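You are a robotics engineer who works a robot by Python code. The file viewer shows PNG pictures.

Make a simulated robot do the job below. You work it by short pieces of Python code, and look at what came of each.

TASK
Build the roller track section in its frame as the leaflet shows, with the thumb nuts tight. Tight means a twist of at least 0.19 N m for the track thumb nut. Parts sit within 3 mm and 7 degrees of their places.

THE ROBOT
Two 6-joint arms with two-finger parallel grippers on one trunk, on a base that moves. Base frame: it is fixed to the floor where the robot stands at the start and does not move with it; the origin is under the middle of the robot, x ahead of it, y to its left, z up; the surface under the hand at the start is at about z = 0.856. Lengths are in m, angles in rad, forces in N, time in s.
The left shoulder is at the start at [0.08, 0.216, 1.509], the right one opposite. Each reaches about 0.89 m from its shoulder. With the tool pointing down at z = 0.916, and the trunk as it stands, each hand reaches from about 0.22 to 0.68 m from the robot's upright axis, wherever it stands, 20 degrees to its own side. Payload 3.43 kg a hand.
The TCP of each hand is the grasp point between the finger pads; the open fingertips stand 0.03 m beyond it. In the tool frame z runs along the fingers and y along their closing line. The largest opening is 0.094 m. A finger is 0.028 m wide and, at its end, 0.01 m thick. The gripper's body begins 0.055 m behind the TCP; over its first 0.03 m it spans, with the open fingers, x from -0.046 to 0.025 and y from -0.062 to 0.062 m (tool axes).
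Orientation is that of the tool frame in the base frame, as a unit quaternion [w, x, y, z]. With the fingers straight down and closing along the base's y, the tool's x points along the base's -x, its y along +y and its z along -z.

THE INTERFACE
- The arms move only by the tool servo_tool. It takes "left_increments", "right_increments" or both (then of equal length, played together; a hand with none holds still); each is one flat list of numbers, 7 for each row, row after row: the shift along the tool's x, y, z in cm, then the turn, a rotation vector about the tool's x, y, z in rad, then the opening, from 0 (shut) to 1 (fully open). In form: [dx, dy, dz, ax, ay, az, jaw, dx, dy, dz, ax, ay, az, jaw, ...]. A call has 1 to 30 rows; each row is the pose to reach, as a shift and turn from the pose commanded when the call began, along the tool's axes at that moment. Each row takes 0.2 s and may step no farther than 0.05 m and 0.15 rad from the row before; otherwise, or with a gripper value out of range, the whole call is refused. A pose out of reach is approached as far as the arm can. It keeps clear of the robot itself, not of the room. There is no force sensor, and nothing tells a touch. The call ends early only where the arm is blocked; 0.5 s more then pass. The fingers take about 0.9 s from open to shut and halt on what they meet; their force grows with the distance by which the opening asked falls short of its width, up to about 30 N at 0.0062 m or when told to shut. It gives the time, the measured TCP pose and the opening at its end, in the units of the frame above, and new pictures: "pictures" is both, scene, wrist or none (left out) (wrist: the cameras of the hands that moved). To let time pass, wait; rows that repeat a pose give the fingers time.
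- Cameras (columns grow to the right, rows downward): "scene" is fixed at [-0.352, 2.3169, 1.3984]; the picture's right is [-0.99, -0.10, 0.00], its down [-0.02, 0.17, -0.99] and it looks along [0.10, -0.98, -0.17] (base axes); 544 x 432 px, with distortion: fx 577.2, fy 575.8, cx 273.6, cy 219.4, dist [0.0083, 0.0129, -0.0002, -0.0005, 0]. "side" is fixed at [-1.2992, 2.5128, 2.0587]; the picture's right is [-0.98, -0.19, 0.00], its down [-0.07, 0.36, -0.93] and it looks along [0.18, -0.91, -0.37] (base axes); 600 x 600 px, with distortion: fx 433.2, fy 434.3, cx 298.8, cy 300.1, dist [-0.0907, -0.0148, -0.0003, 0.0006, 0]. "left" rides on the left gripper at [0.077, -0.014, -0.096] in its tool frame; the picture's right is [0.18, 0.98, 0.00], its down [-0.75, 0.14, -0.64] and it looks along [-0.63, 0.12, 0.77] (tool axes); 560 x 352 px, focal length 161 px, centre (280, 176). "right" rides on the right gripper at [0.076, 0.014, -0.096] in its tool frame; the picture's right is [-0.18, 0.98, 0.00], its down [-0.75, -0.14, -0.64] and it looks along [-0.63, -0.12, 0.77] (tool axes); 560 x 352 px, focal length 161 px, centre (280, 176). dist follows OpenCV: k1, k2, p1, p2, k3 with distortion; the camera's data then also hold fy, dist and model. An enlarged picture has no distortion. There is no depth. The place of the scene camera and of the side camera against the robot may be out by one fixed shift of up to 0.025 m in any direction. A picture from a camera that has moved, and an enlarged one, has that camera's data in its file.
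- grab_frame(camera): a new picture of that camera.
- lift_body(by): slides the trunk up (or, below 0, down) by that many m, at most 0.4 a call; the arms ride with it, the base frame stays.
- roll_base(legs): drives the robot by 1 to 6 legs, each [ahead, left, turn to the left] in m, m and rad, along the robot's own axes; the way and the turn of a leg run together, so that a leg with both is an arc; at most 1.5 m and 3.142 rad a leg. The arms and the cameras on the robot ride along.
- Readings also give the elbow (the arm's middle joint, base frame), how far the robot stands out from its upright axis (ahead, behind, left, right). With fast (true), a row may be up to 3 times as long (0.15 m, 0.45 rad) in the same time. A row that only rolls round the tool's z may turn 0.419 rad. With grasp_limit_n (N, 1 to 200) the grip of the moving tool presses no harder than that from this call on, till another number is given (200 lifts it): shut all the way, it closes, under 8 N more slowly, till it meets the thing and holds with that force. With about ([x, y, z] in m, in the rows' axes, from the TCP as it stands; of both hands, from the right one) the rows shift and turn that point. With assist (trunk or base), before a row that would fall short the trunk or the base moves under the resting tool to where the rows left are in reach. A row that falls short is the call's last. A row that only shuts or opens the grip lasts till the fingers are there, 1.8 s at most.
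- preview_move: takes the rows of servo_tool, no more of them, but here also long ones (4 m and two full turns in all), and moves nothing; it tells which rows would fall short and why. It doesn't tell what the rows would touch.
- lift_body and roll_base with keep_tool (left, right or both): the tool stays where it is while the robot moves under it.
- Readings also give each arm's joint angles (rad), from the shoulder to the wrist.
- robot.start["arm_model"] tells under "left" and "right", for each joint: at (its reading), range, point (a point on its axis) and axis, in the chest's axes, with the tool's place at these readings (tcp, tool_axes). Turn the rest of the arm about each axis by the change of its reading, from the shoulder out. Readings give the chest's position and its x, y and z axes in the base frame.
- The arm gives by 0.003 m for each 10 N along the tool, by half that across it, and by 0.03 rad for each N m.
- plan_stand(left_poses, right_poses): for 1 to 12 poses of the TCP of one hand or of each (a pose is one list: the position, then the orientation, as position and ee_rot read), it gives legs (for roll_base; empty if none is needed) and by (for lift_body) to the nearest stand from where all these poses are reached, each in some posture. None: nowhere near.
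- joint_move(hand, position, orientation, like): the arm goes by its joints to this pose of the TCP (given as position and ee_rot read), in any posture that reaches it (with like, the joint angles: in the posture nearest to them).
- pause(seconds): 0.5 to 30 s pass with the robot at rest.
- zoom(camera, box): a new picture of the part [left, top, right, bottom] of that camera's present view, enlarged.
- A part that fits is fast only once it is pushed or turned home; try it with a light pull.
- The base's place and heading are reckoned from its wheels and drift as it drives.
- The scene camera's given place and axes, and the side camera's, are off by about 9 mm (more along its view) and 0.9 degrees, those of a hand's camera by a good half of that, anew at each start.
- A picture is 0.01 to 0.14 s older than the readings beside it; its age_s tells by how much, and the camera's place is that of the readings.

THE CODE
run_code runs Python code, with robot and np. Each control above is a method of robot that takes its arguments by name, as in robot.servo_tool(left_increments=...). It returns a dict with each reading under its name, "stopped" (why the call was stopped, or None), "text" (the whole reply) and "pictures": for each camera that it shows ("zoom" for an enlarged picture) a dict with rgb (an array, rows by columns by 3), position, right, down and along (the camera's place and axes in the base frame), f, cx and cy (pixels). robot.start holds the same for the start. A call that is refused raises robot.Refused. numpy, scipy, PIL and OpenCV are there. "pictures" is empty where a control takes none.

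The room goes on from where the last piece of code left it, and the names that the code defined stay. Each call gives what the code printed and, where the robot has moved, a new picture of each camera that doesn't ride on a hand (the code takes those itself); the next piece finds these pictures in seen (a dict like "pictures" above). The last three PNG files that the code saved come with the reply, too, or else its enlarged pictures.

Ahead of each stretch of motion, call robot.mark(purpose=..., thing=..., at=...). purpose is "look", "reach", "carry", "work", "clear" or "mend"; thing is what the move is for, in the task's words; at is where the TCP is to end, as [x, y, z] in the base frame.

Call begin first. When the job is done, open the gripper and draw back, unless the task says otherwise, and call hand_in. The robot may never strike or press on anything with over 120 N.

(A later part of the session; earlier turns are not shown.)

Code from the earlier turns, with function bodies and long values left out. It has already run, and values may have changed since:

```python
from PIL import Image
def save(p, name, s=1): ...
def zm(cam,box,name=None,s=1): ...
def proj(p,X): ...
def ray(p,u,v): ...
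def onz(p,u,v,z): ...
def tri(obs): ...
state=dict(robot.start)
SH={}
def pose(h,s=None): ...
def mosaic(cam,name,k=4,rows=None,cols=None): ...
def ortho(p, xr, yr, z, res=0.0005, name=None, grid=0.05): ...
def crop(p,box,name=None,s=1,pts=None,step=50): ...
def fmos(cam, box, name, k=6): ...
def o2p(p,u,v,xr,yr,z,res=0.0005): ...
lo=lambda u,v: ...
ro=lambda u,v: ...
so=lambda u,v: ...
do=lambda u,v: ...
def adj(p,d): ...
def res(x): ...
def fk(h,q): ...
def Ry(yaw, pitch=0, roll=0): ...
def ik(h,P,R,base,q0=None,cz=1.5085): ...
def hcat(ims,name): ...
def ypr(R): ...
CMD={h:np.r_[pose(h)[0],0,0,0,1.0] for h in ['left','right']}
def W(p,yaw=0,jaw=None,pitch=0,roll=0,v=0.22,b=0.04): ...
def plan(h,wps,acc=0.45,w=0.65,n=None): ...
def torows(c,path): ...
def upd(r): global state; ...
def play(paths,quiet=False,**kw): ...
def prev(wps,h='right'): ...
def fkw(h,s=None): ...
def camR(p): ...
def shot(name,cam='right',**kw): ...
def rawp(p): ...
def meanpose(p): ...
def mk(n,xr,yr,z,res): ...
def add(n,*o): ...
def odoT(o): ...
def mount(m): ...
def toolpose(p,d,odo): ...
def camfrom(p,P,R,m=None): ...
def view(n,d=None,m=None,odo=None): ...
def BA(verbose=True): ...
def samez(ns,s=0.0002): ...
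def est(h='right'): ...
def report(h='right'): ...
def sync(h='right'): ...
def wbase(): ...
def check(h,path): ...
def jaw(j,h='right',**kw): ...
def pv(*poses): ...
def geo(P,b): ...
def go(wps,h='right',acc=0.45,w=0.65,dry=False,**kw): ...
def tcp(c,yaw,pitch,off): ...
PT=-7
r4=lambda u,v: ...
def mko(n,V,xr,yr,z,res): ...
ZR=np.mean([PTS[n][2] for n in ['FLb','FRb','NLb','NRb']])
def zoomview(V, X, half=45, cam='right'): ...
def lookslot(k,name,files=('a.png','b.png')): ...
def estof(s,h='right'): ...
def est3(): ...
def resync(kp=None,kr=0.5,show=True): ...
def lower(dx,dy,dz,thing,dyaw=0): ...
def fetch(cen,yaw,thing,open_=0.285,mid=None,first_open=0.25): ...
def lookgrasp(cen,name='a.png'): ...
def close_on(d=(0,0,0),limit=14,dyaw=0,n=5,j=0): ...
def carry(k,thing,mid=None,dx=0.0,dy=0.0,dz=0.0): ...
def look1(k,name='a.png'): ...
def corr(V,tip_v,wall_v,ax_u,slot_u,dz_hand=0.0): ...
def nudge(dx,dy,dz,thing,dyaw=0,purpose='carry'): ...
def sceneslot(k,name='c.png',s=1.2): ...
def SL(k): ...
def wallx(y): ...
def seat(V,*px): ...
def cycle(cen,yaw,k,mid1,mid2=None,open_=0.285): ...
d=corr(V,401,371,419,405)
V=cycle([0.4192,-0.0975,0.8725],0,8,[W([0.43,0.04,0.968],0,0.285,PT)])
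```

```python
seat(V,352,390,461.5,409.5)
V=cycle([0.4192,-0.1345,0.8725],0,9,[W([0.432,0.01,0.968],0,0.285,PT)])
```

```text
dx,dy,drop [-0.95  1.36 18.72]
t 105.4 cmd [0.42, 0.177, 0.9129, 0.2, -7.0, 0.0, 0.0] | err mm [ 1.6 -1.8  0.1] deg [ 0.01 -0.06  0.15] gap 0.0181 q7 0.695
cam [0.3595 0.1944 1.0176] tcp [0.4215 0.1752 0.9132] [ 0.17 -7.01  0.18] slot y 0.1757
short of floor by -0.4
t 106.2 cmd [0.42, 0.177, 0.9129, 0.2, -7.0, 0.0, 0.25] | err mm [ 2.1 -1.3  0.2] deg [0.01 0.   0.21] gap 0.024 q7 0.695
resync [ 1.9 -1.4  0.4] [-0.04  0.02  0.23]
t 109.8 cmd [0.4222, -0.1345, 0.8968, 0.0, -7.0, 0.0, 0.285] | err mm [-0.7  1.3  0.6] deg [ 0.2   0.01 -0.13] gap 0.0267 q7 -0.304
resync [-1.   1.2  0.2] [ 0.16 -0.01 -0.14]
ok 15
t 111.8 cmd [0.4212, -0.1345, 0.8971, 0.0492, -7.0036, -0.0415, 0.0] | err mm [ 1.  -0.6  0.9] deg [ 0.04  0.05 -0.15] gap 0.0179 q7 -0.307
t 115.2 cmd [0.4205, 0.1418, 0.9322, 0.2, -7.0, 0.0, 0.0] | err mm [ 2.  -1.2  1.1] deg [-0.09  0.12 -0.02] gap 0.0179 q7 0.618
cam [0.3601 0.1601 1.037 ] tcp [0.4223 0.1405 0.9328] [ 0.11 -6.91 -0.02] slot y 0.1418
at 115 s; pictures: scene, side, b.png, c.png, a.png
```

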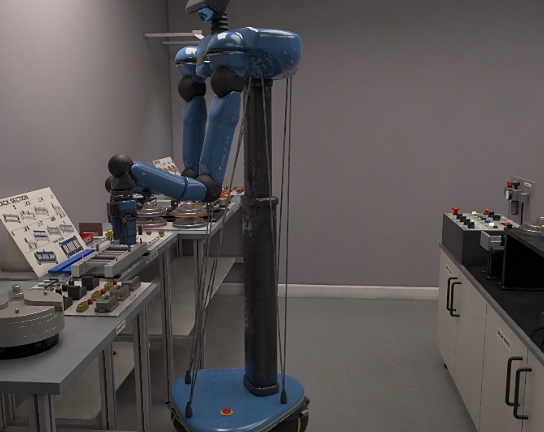

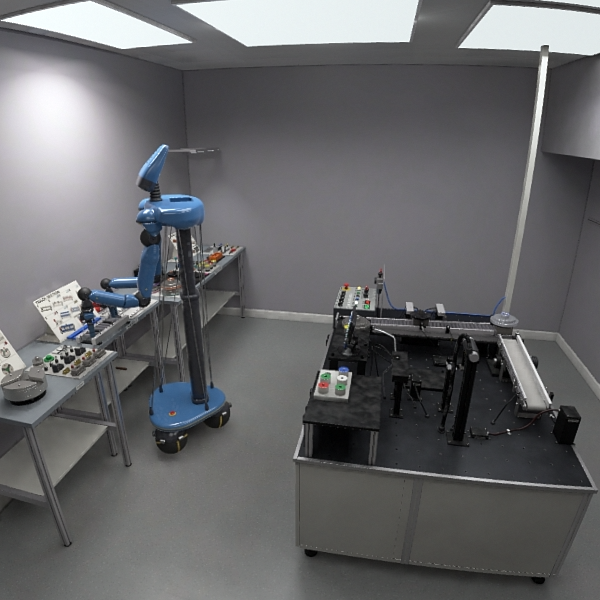

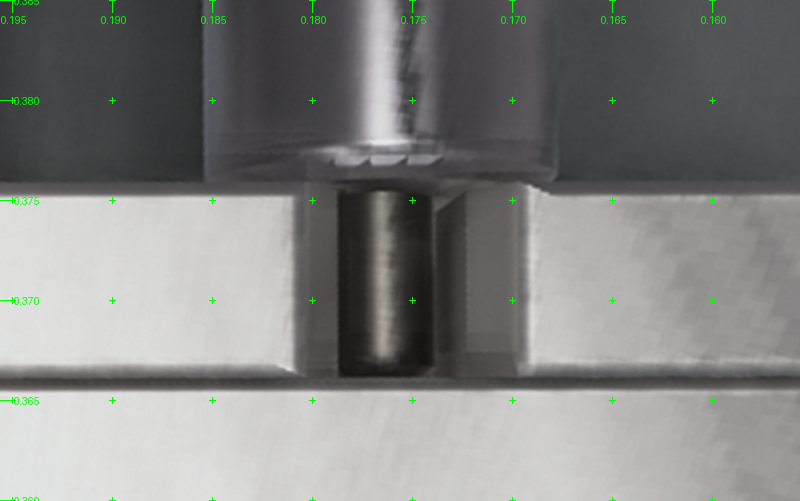

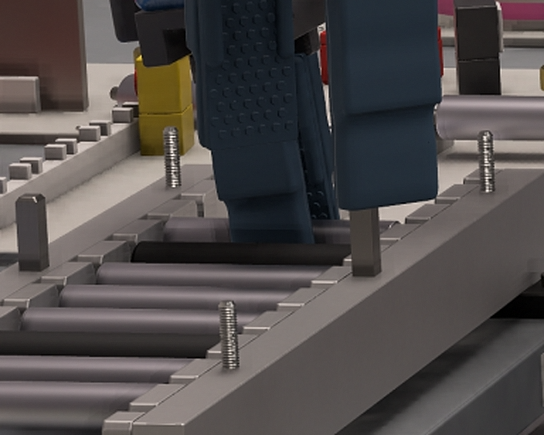

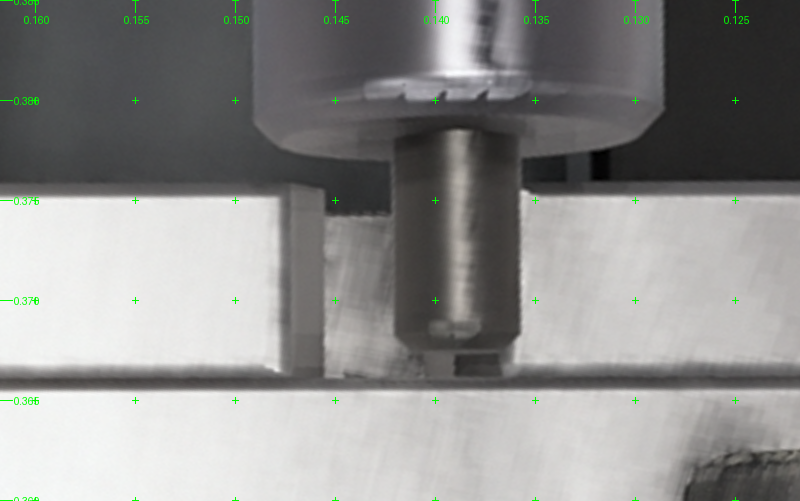

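```python
seat(V,351,377,457,397)
a=ortho(view('R0'),[0.525,0.645],[-0.24,-0.12],0.8653,name='a.png',res=0.0002,grid=0.01)
a=ortho(view('R1'),[0.525,0.645],[-0.24,-0.12],0.8653,name='b.png',res=0.0002,grid=0.01)
hcat([Image.open('a.png'),Image.open('b.png')],'d.png')
```

```text
dx,dy,drop [-0.34  1.67 19.15]
t 116.2 cmd [0.4202, 0.1435, 0.9132, 0.2, -7.0, 0.0, 0.0] | err mm [ 1.6 -1.9  0.9] deg [-0.18 -0.   -0.2 ] gap 0.0179 q7 0.625
cam [0.3597 0.1619 1.0182] tcp [0.4217 0.1418 0.9139] [-0.02 -6.99 -0.21] slot y 0.1418
short of floor by 0.3
at 116 s; pictures: scene, side, a.png, b.png, d.png
```

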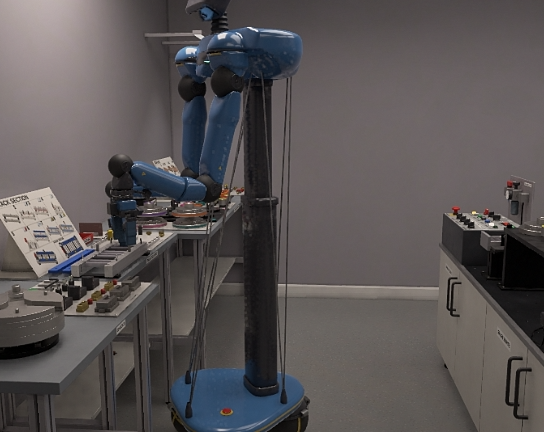

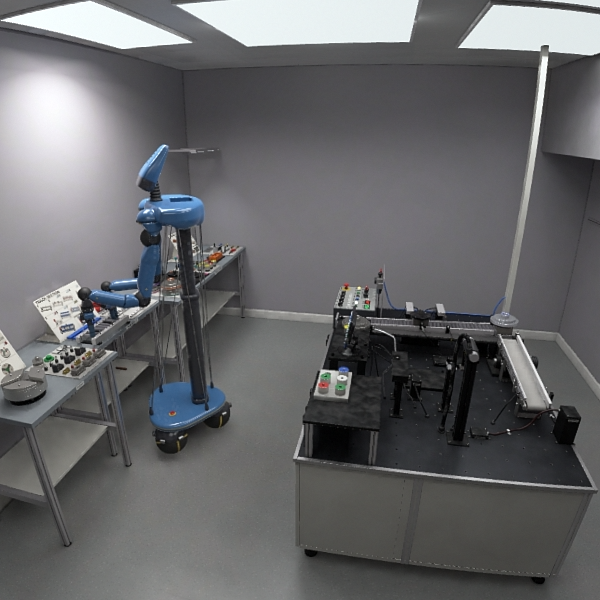

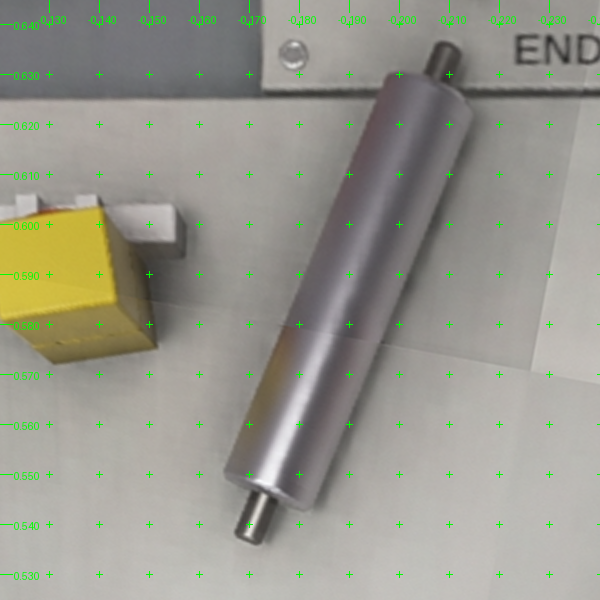

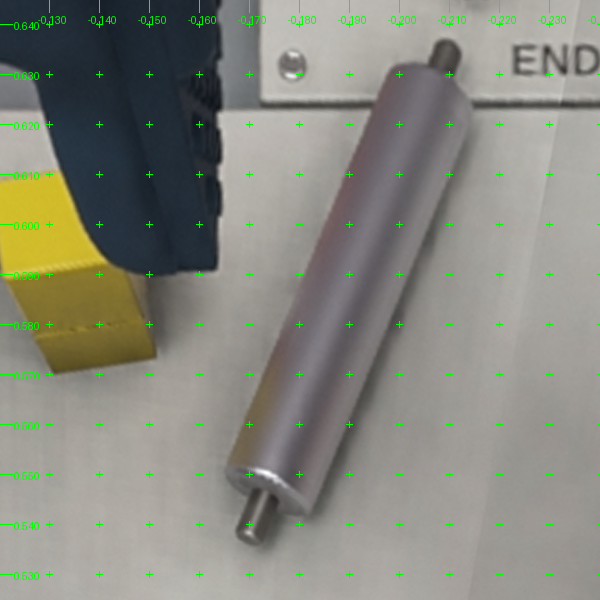

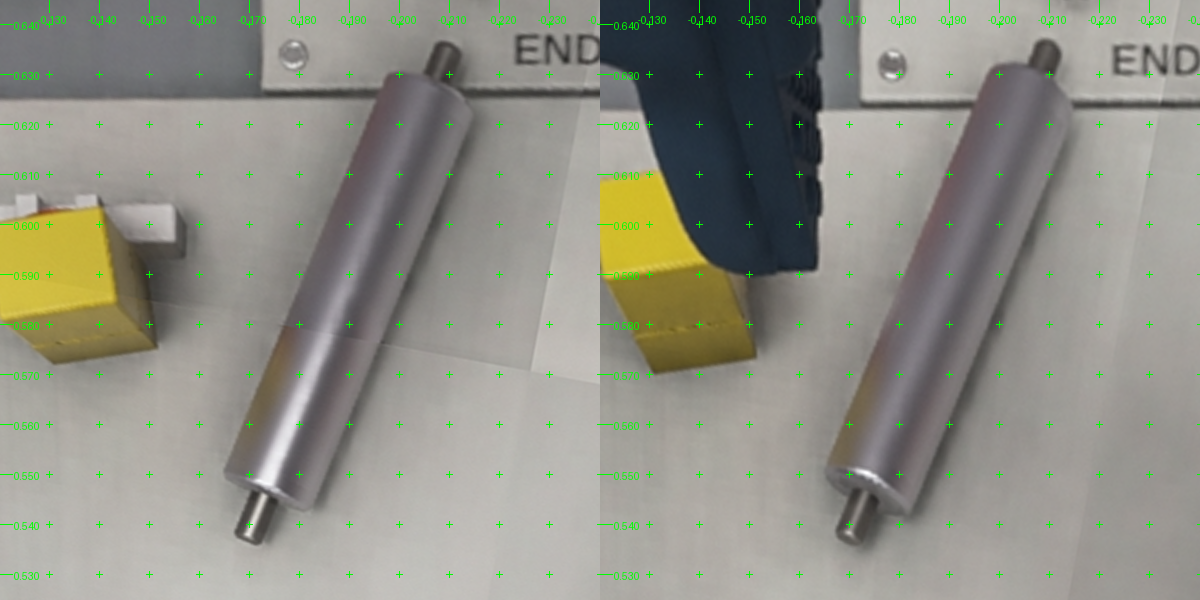

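```python
V=cycle([0.5864,-0.1897,0.8659],-22.0,10,[W([0.47,-0.02,0.968],-8,0.285,PT)],open_=0.29)
p=zm('scene',[70,215,160,285],'c.png',1.5)
```

```text
t 117.6 cmd [0.4202, 0.1435, 0.9132, 0.2, -7.0, 0.0, 0.25] | err mm [ 2.1 -0.9  0.5] deg [-0.21 -0.02  0.12] gap 0.0232 q7 0.621
resync [ 1.7 -1.1  0.7] [-0.24 -0.01  0.15]
t 121.6 cmd [0.5892, -0.1908, 0.8902, -22.0, -7.0, 0.0, 0.29] | err mm [ 1.2 -0.8  1.4] deg [ 0.01  0.11 -0.21] gap 0.0269 q7 0.052
resync [ 0.6 -0.6  1.4] [-0.    0.11 -0.21]
ok 17
t 122.9 cmd [0.5898, -0.1914, 0.8917, -22.0013, -6.9662, -0.0615, 0.0] | err mm [0.9 0.1 0.5] deg [ 0.07  0.14 -0.17] gap 0.0178 q7 0.052
t 126.6 cmd [0.4221, 0.108, 0.9334, 0.2, -7.0, 0.0, 0.0] | err mm [-1.5 -0.3 -0.3] deg [ 0.33 -0.3  -0.01] gap 0.0179 q7 0.527
cam [0.3594 0.1273 1.0378] tcp [0.4211 0.1082 0.9331] [ 0.52 -7.31  0.02] slot y 0.1079
at 127 s; pictures: scene, side, a.png, c.png
```

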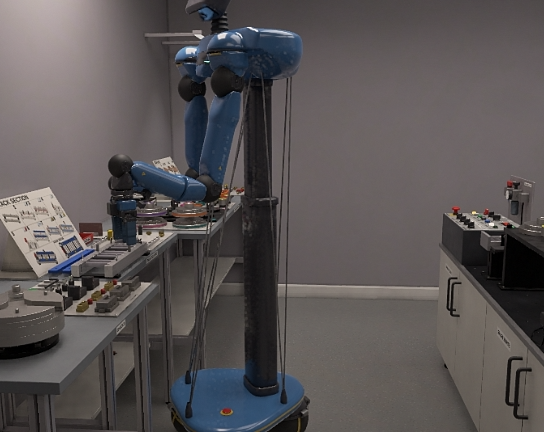

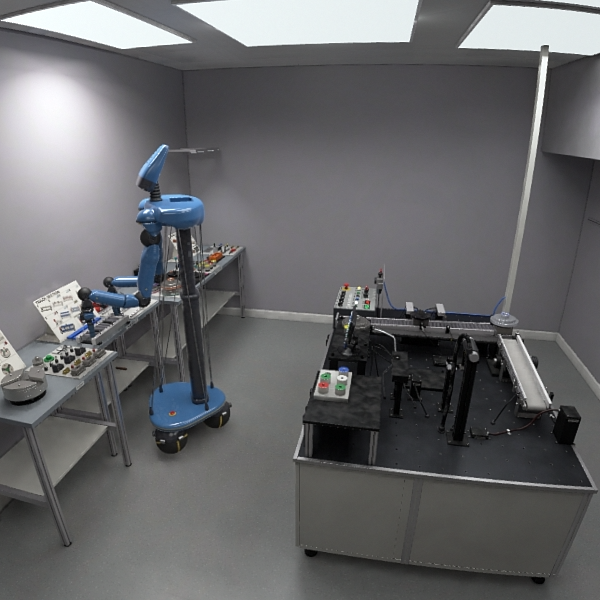

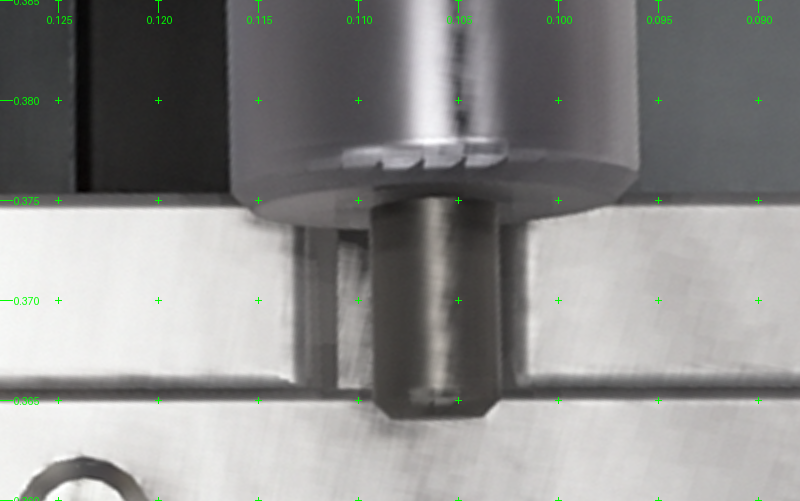

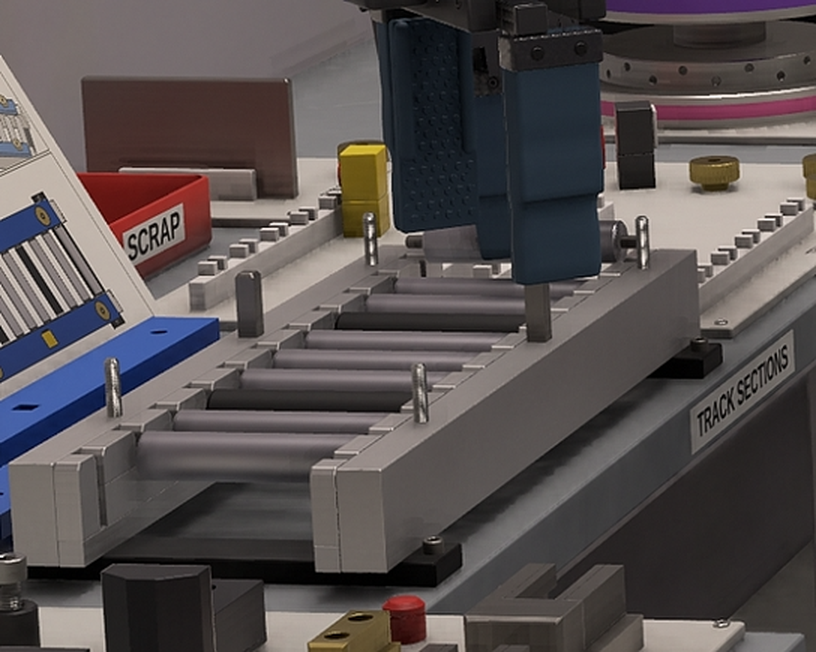

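```python
d=corr(V,418,387,436,411)
nudge(d[0]-0.7,d[1]+0.3,-3.5,'silver roller',dyaw=-0.3)
V=look1(10)
```

```text
dx,dy,drop [ 2.36 -0.13 19.52]
t 127.3 cmd [0.4238, 0.1081, 0.9299, -0.1, -7.0, 0.0, 0.0] | err mm [-1.1 -0.6  0.1] deg [ 0.38 -0.23 -0.02] gap 0.0179 q7 0.531
cam [0.3609 0.127  1.0344] tcp [0.4227 0.1075 0.9299] [ 0.22 -7.17  0.01] slot y 0.1079
at 127 s; pictures: scene, side, a.png
```

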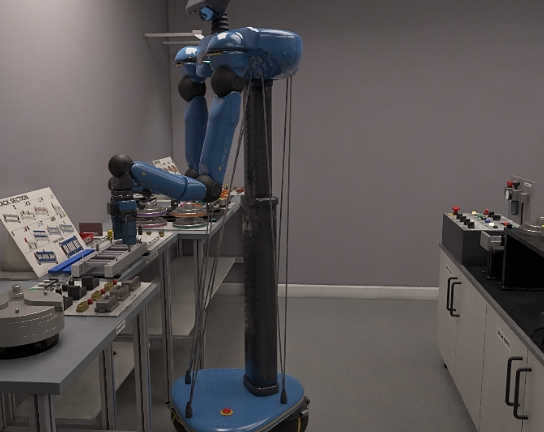

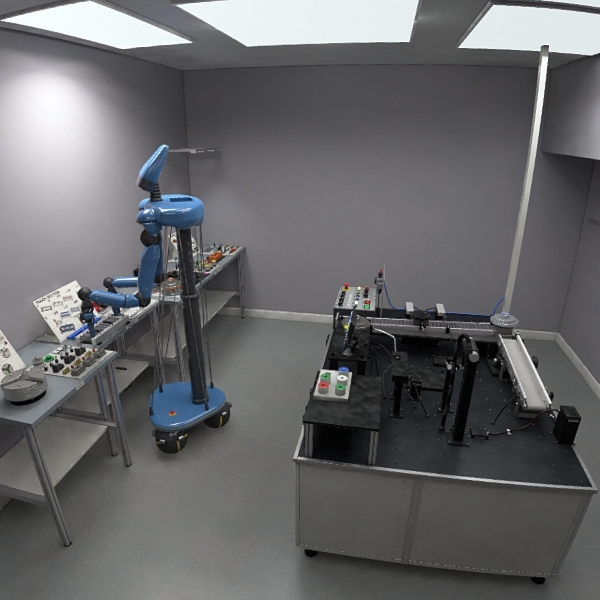

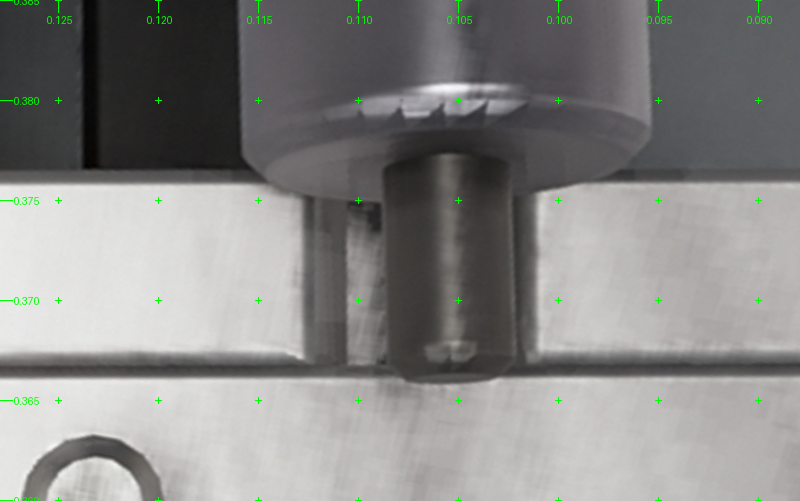

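```python
p=zm('scene',[100,228,145,262],'c.png',2)
R13=shot('R13'); ortho(view('R13'),[0.34,0.50],[0.04,0.2],ZR,name='b.png',res=0.0002,grid=0.01)
```

```text
at 127 s; pictures: c.png, b.png
```

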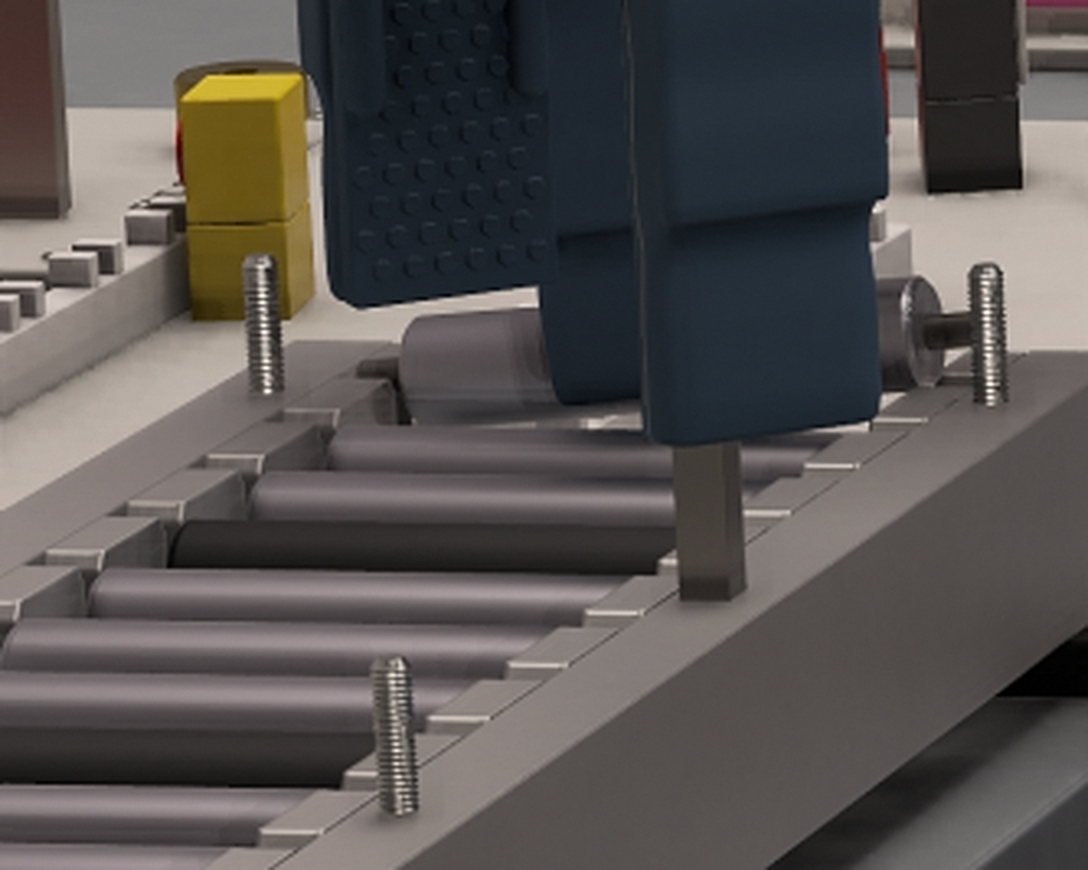

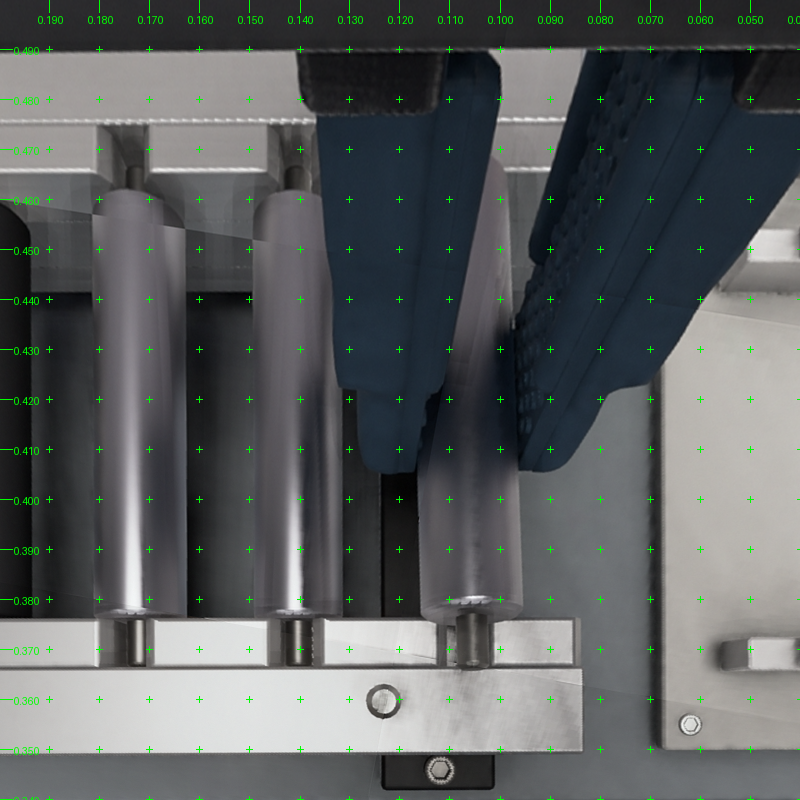

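```python
c=CMD['right'].copy(); cen=c[:3]+Ry(*c[3:6])@[0,0,0.026]
e=tcp(cen+[0.0012,0,0.003],c[3],-3,[0,0,0.026])
robot.mark(purpose='mend',thing='silver roller',at=e.tolist())
go([W(e,c[3],0,-3,v=0.015)],w=0.15)
V=look1(10)
p=zm('scene',[100,228,145,262],'c.png',1.5)
```

```text
t 128.4 cmd [0.4232, 0.1081, 0.933, -0.1, -3.0, 0.0, 0.0] | err mm [-1.   0.  -1.7] deg [ 0.13  0.01 -0.1 ] gap 0.018 q7 0.552
cam [0.353  0.1283 1.0312] tcp [0.4222 0.1085 0.9315] [ 0.07 -2.99 -0.07] slot y 0.1079
at 128 s; pictures: scene, side, a.png, c.png
```

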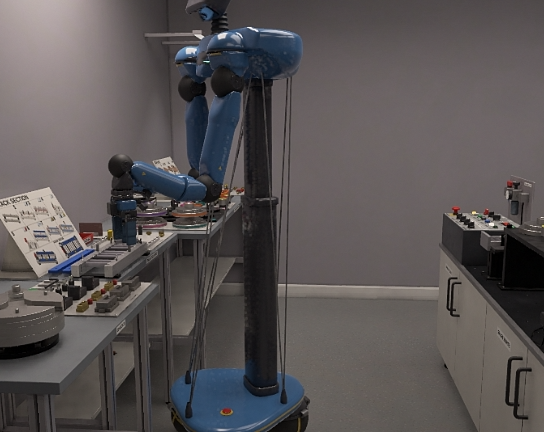

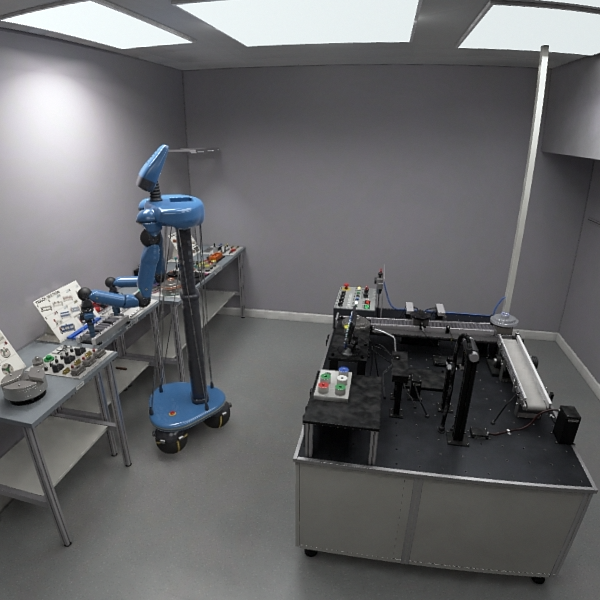

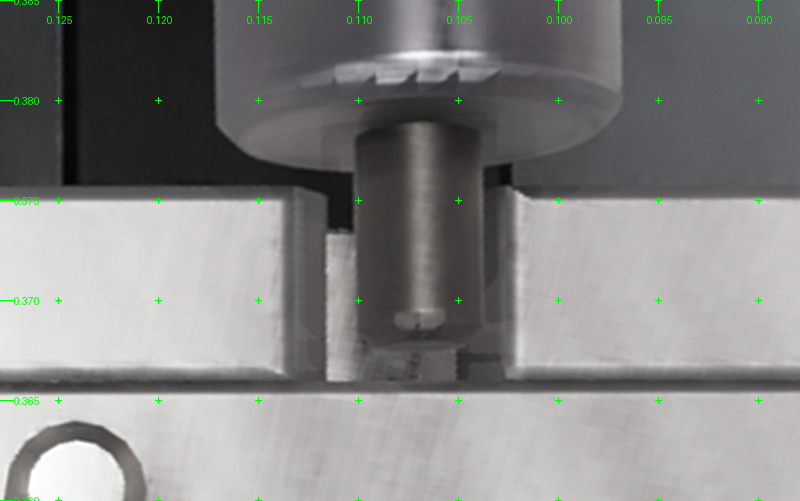

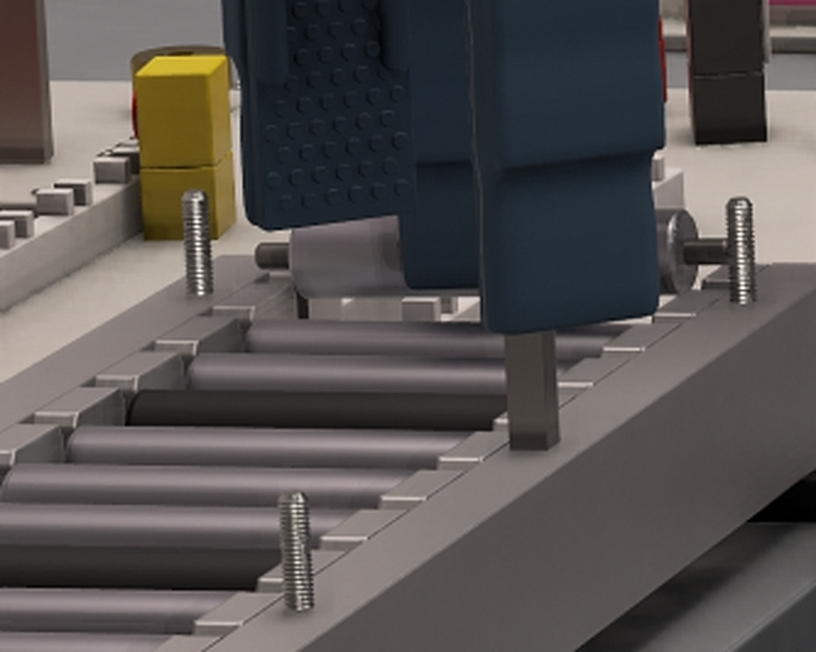

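```python
d=corr(V,347,380,420,400,dz_hand=-0.001)
c=CMD['right'].copy(); e=c[:3]+[d[0]/1e3,d[1]/1e3,-0.0165]
robot.mark(purpose='carry',thing='silver roller',at=e.tolist())
go([W(e,c[3],0,-3,v=0.03)])
V=look1(10)
p=zm('scene',[100,228,145,262],'c.png',1.5)
S=view('S0'); p2=zm('scene',[68,218,108,242],'b.png',2)
for u,v in [(0,0)]: print(p2['f'],p2['cx'],p2['cy'])
```

```text
dx,dy,drop [-0.47  0.   16.68]
t 129.6 cmd [0.4227, 0.1081, 0.9165, -0.1, -3.0, 0.0, 0.0] | err mm [-1.5 -0.7 -1.1] deg [ 0.06  0.27 -0.11] gap 0.018 q7 0.553
cam [0.3515 0.1275 1.015 ] tcp [0.4212 0.1075 0.9157] [-0.03 -2.68 -0.13] slot y 0.1079
7887.2 2803.9 72.1
at 130 s; pictures: scene, side, a.png, c.png, b.png
```

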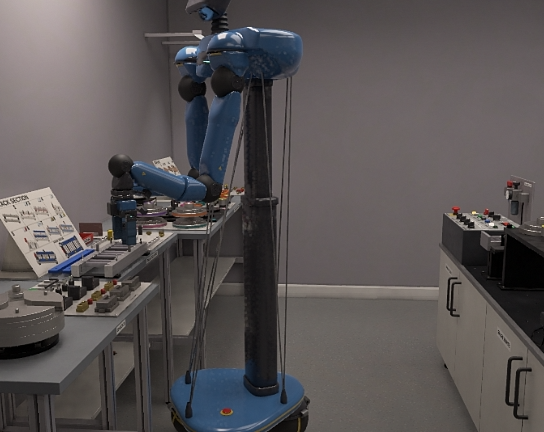

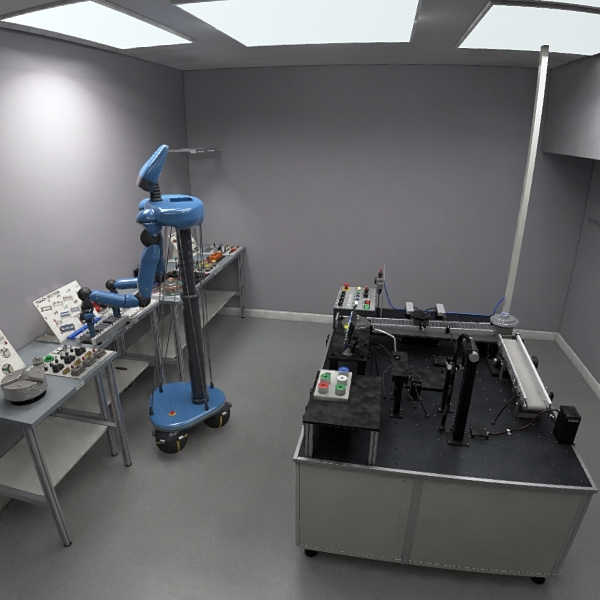

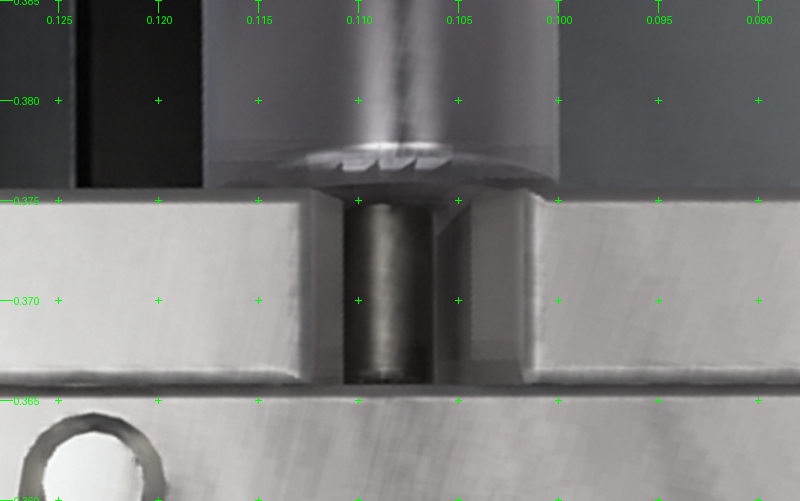

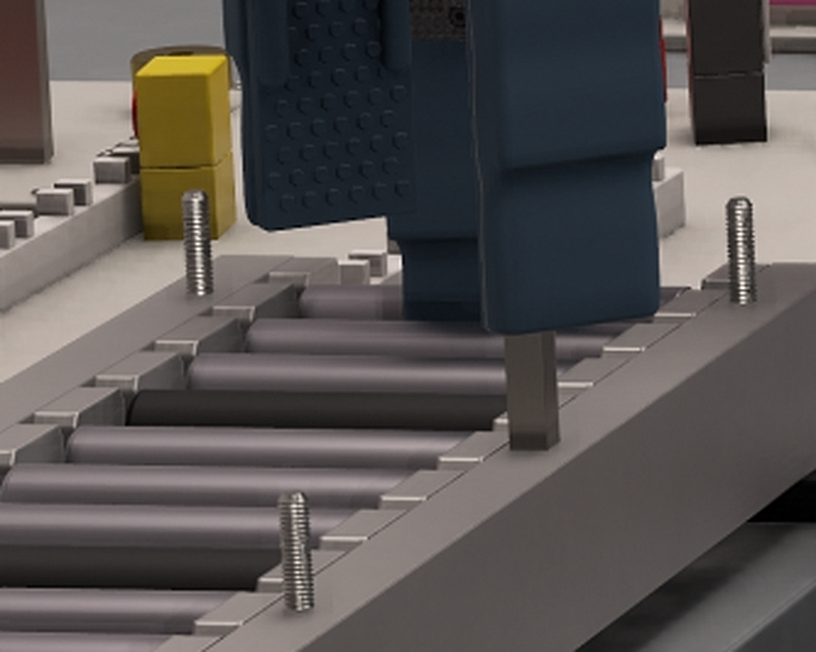

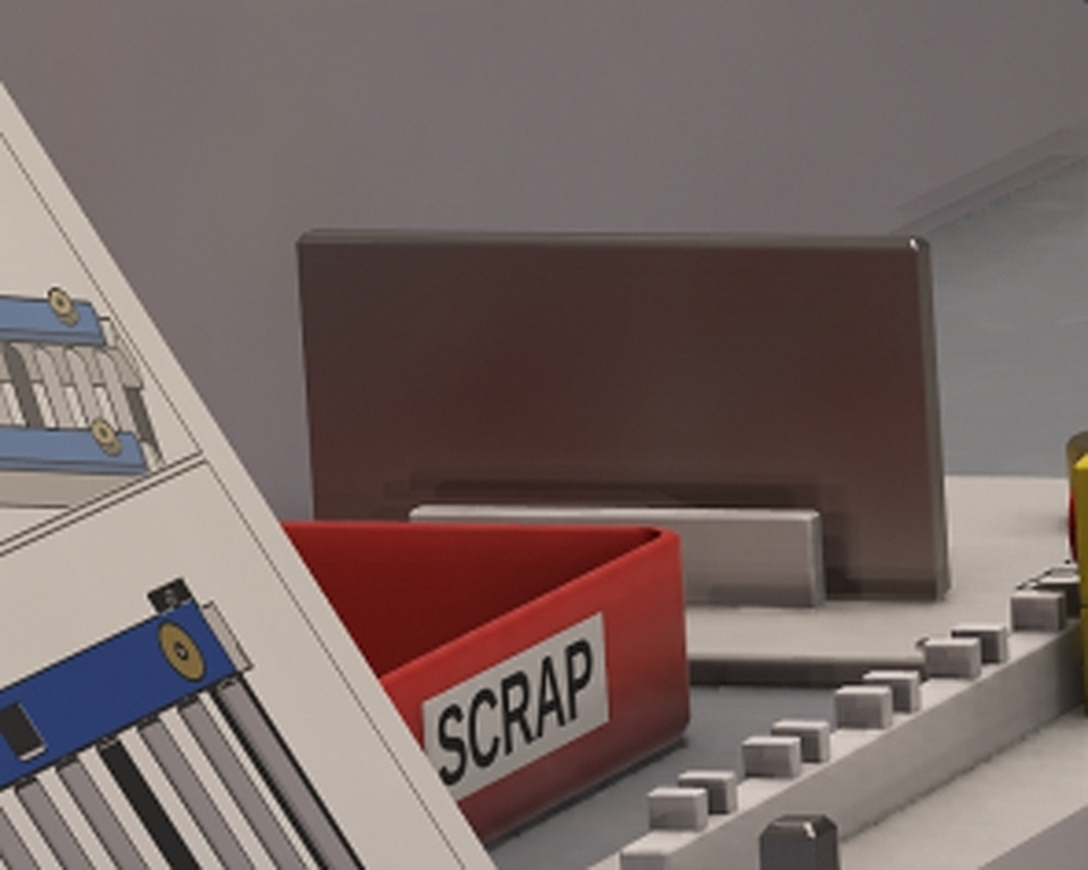

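```python
def release(j,thing,up=0.05):
    c=CMD['right'].copy(); robot.mark(purpose='clear',thing=thing,at=(c[:3]+[0,0,up]).tolist())
    jaw(j); resync(kp=0.7,kr=0.3); return CMD['right'].copy()
c=release(0.26,'silver roller')
g=np.array([0.7045,-0.2158,0.926])
wps=[W([c[0],c[1],0.97],c[3],0.26,c[4],v=0.15,b=0.022),W([0.58,-0.09,0.985],0,0.24),W(g+[0,0,0.052],0,0.22,b=0.02),W(g+[0,0,0.012],0,0.22,v=0.09,b=0.005),W(g,0,0.22,v=0.035)]
robot.mark(purpose='reach',thing='end stop plate',at=g.tolist())
go(wps)
R14=shot('R14'); V=view('R14'); print(V['TP'][0],V['position'])
ortho(V,[0.62,0.78],[-0.27,-0.16],0.9177,name='a.png',res=0.00016,grid=0.01)
ortho(view('R9'),[0.35,0.49],[0.39,0.475],ZR,name='b.png',res=0.00014,grid=0.01)
```

```text
t 130.8 cmd [0.4227, 0.1081, 0.9165, -0.1, -3.0, 0.0, 0.26] | err mm [-1.2 -0.8 -1.9] deg [ 0.06 -0.08  0.17] gap 0.0243 q7 0.55
resync [-1.7 -0.8 -1.7] [ 0.03 -0.07  0.2 ]
t 135.0 cmd [0.7045, -0.2158, 0.926, 0.0, 0.0, 0.0, 0.22] | err mm [3.1 1.2 0.4] deg [-0.05  0.25  0.16] gap 0.0212 q7 -0.302
[ 0.70738602 -0.21420176  0.9267792 ] [ 0.63273038 -0.19474194  1.02254372]
at 135 s; pictures: scene, side, a.png, b.png
```

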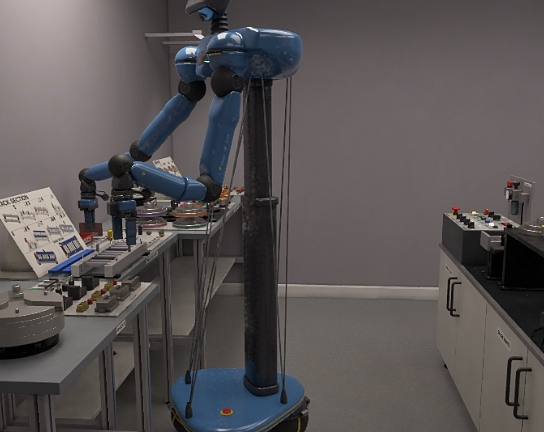

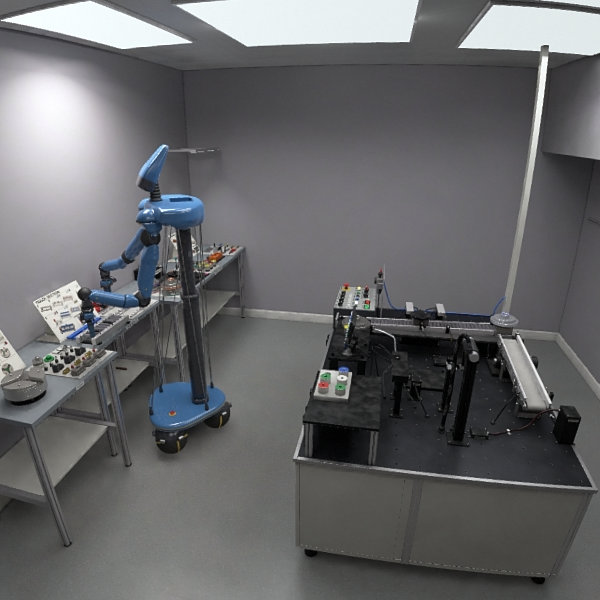

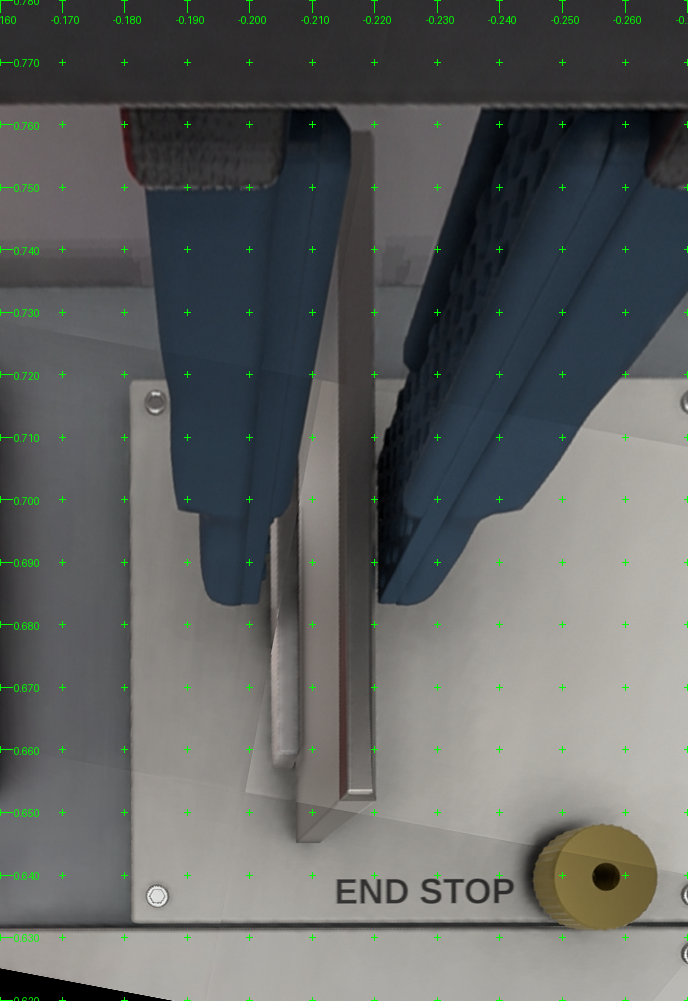

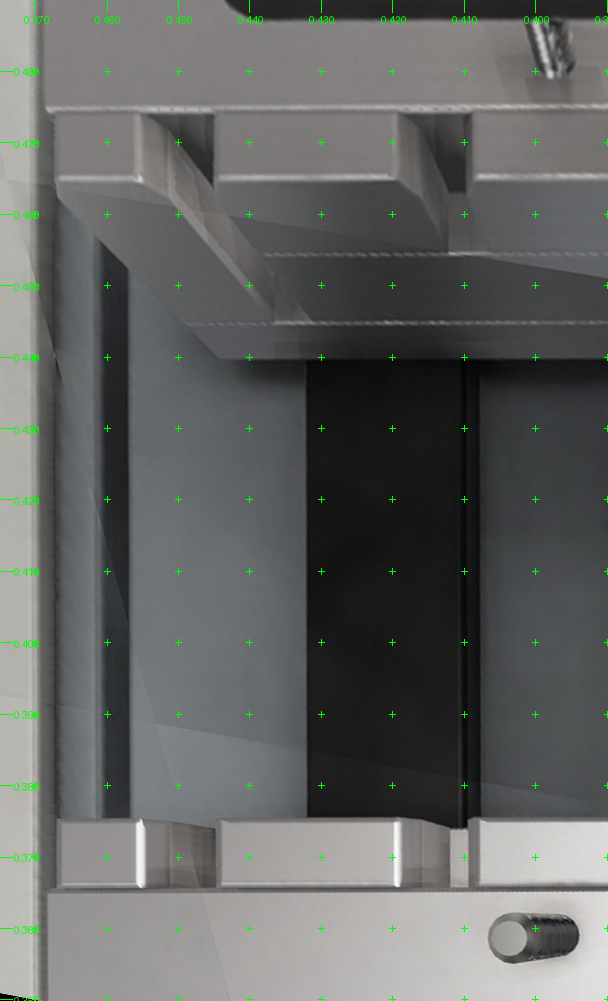

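```python
resync(kp=1,kr=0.5)
c=CMD['right'].copy(); c[1]-=0.0027
h=np.array([0.4227,0.4486,0.9775])
wps=[W(c[:3]+[0,0,0.075],0,0,v=0.12,b=0.035),W([0.54,0.03,1.012],0,0,b=0.08),W([0.43,0.42,1.012],0.1,0,b=0.03),W(h+[0,0,0.01],0.1,0,v=0.08,b=0.004),W(h,0.1,0,v=0.025)]
j=CMD['right'][6]; CMD['right'][6]=0; go(wps,dry=True); CMD['right'][6]=j
robot.mark(purpose='reach',thing='end stop plate',at=c[:3].tolist())
close_on([0,-0.0027,0],limit=25,n=6)
assert 0.002<state['right_finger_gap']<0.008
robot.mark(purpose='carry',thing='end stop plate',at=h.tolist())
go(wps)
R15=shot('R15'); V=view('R15'); print(V['TP'][0],ypr(V['TP'][1]),V['position'])
Z=zoomview(V,[0.372,0.447,ZR]); ortho(Z,[0.358,0.388],[0.425,0.47],ZR,name='a.png',res=0.00005,grid=0.005)
ortho(V,[0.34,0.50],[0.38,0.50],ZR,name='b.png',res=0.0002,grid=0.01)
p=zm('scene',[68,240,120,282],'c.png',1.6)
```

```text
resync [2.9 1.6 0.8] [-0.06  0.23  0.2 ]
ok 25
t 136.2 cmd [0.7074, -0.2169, 0.9268, -0.0275, 0.1129, 0.0977, 0.0] | err mm [-1.6 -0.5 -0.1] deg [-0.03  0.15  0.11] gap 0.0056 q7 -0.309
t 141.6 cmd [0.4227, 0.4486, 0.9775, 0.1, 0.0, 0.0, 0.0] | err mm [-2.7 -0.9 -2.1] deg [-0.07 -0.01 -0.25] gap 0.0056 q7 1.115
[0.42000682 0.44779396 0.97546625] [ 0.0003379  -0.00429702 -0.23141105] [0.34571805 0.4678963  1.07138323]
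at 142 s; pictures: scene, side, a.png, b.png, c.png
```

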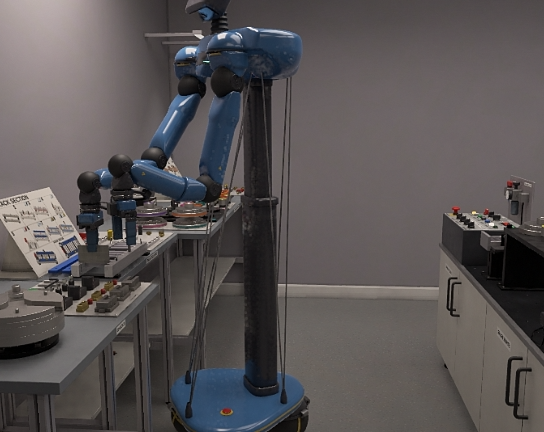

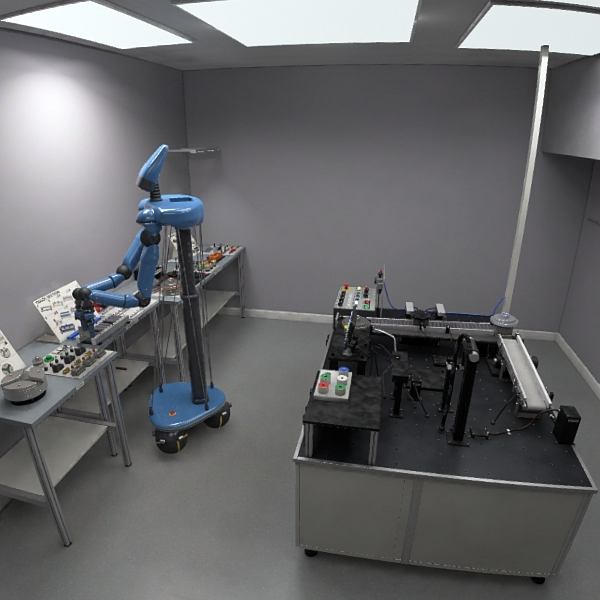

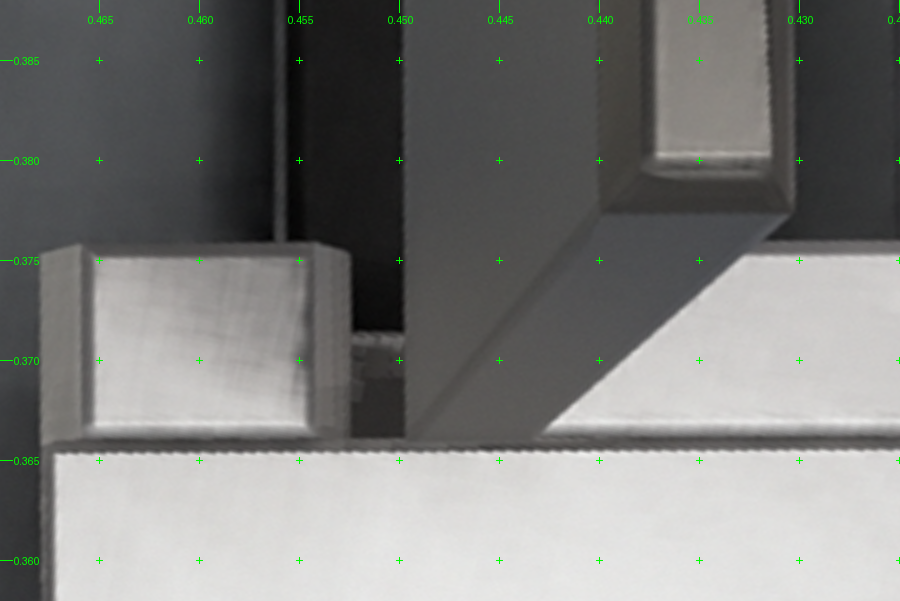

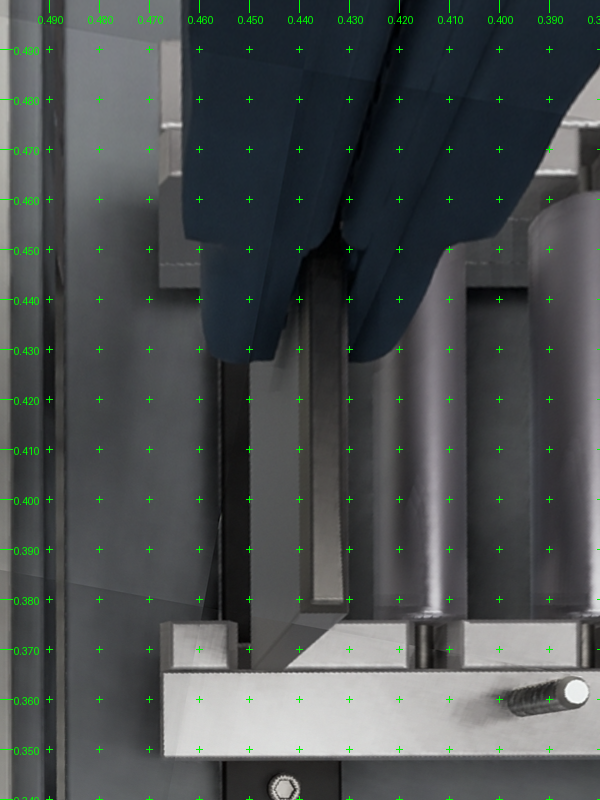

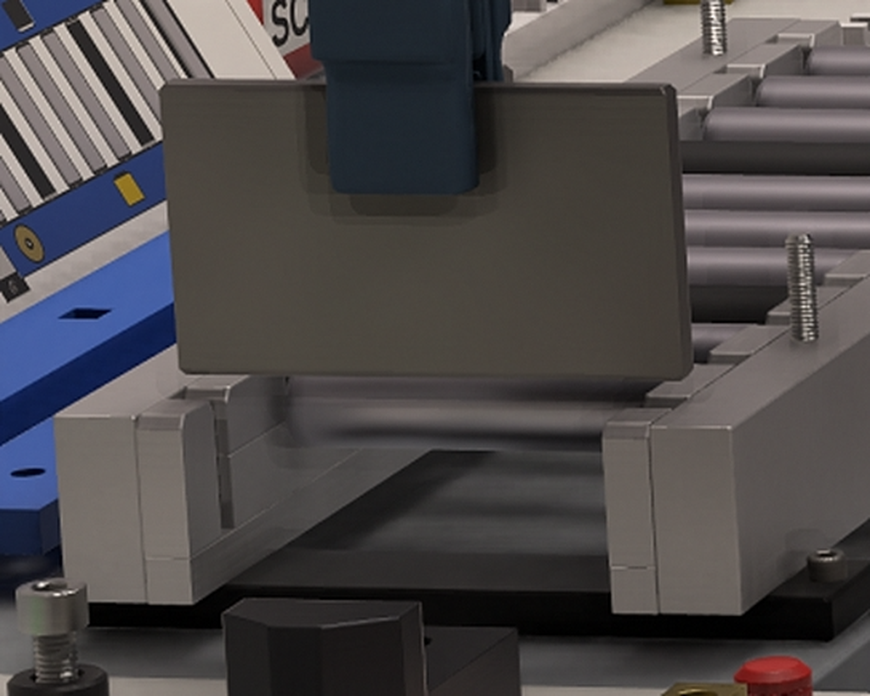

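```python
nudge(1.2,1.0,-2.5,'end stop plate',dyaw=0.15)
def quick(name='tmp'):
    q=dict(robot.grab_frame(camera='right')['pictures']['right']); q.update(cam='right',tool=pose('right'),fk=fkw('right'),base=state['robot x, y, heading'],f=160.75)
    q['raw']={kk:np.array(q[kk]) for kk in ['position','right','down','along']}; SH[name]=q; V=view(name)
    print('cam',np.round(V['position'],4),'tcp',np.round(V['TP'][0],4),np.round(ypr(V['TP'][1]),2)); return V
V=quick(); Z=zoomview(V,[0.372,0.447,ZR]); ortho(Z,[0.358,0.388],[0.425,0.47],ZR,name='a.png',res=0.00005,grid=0.005)
p=zm('scene',[68,240,120,282],'c.png',1.6)
```

```text
t 142.4 cmd [0.4239, 0.4496, 0.975, 0.25, 0.0, 0.0, 0.0] | err mm [-3.5 -0.  -1. ] deg [-0.22  0.   -0.23] gap 0.0056 q7 1.115
cam [0.346  0.4699 1.0701] tcp [0.4203 0.4498 0.9742] [ 0.02  0.02 -0.23]
at 142 s; pictures: scene, side, a.png, c.png
```

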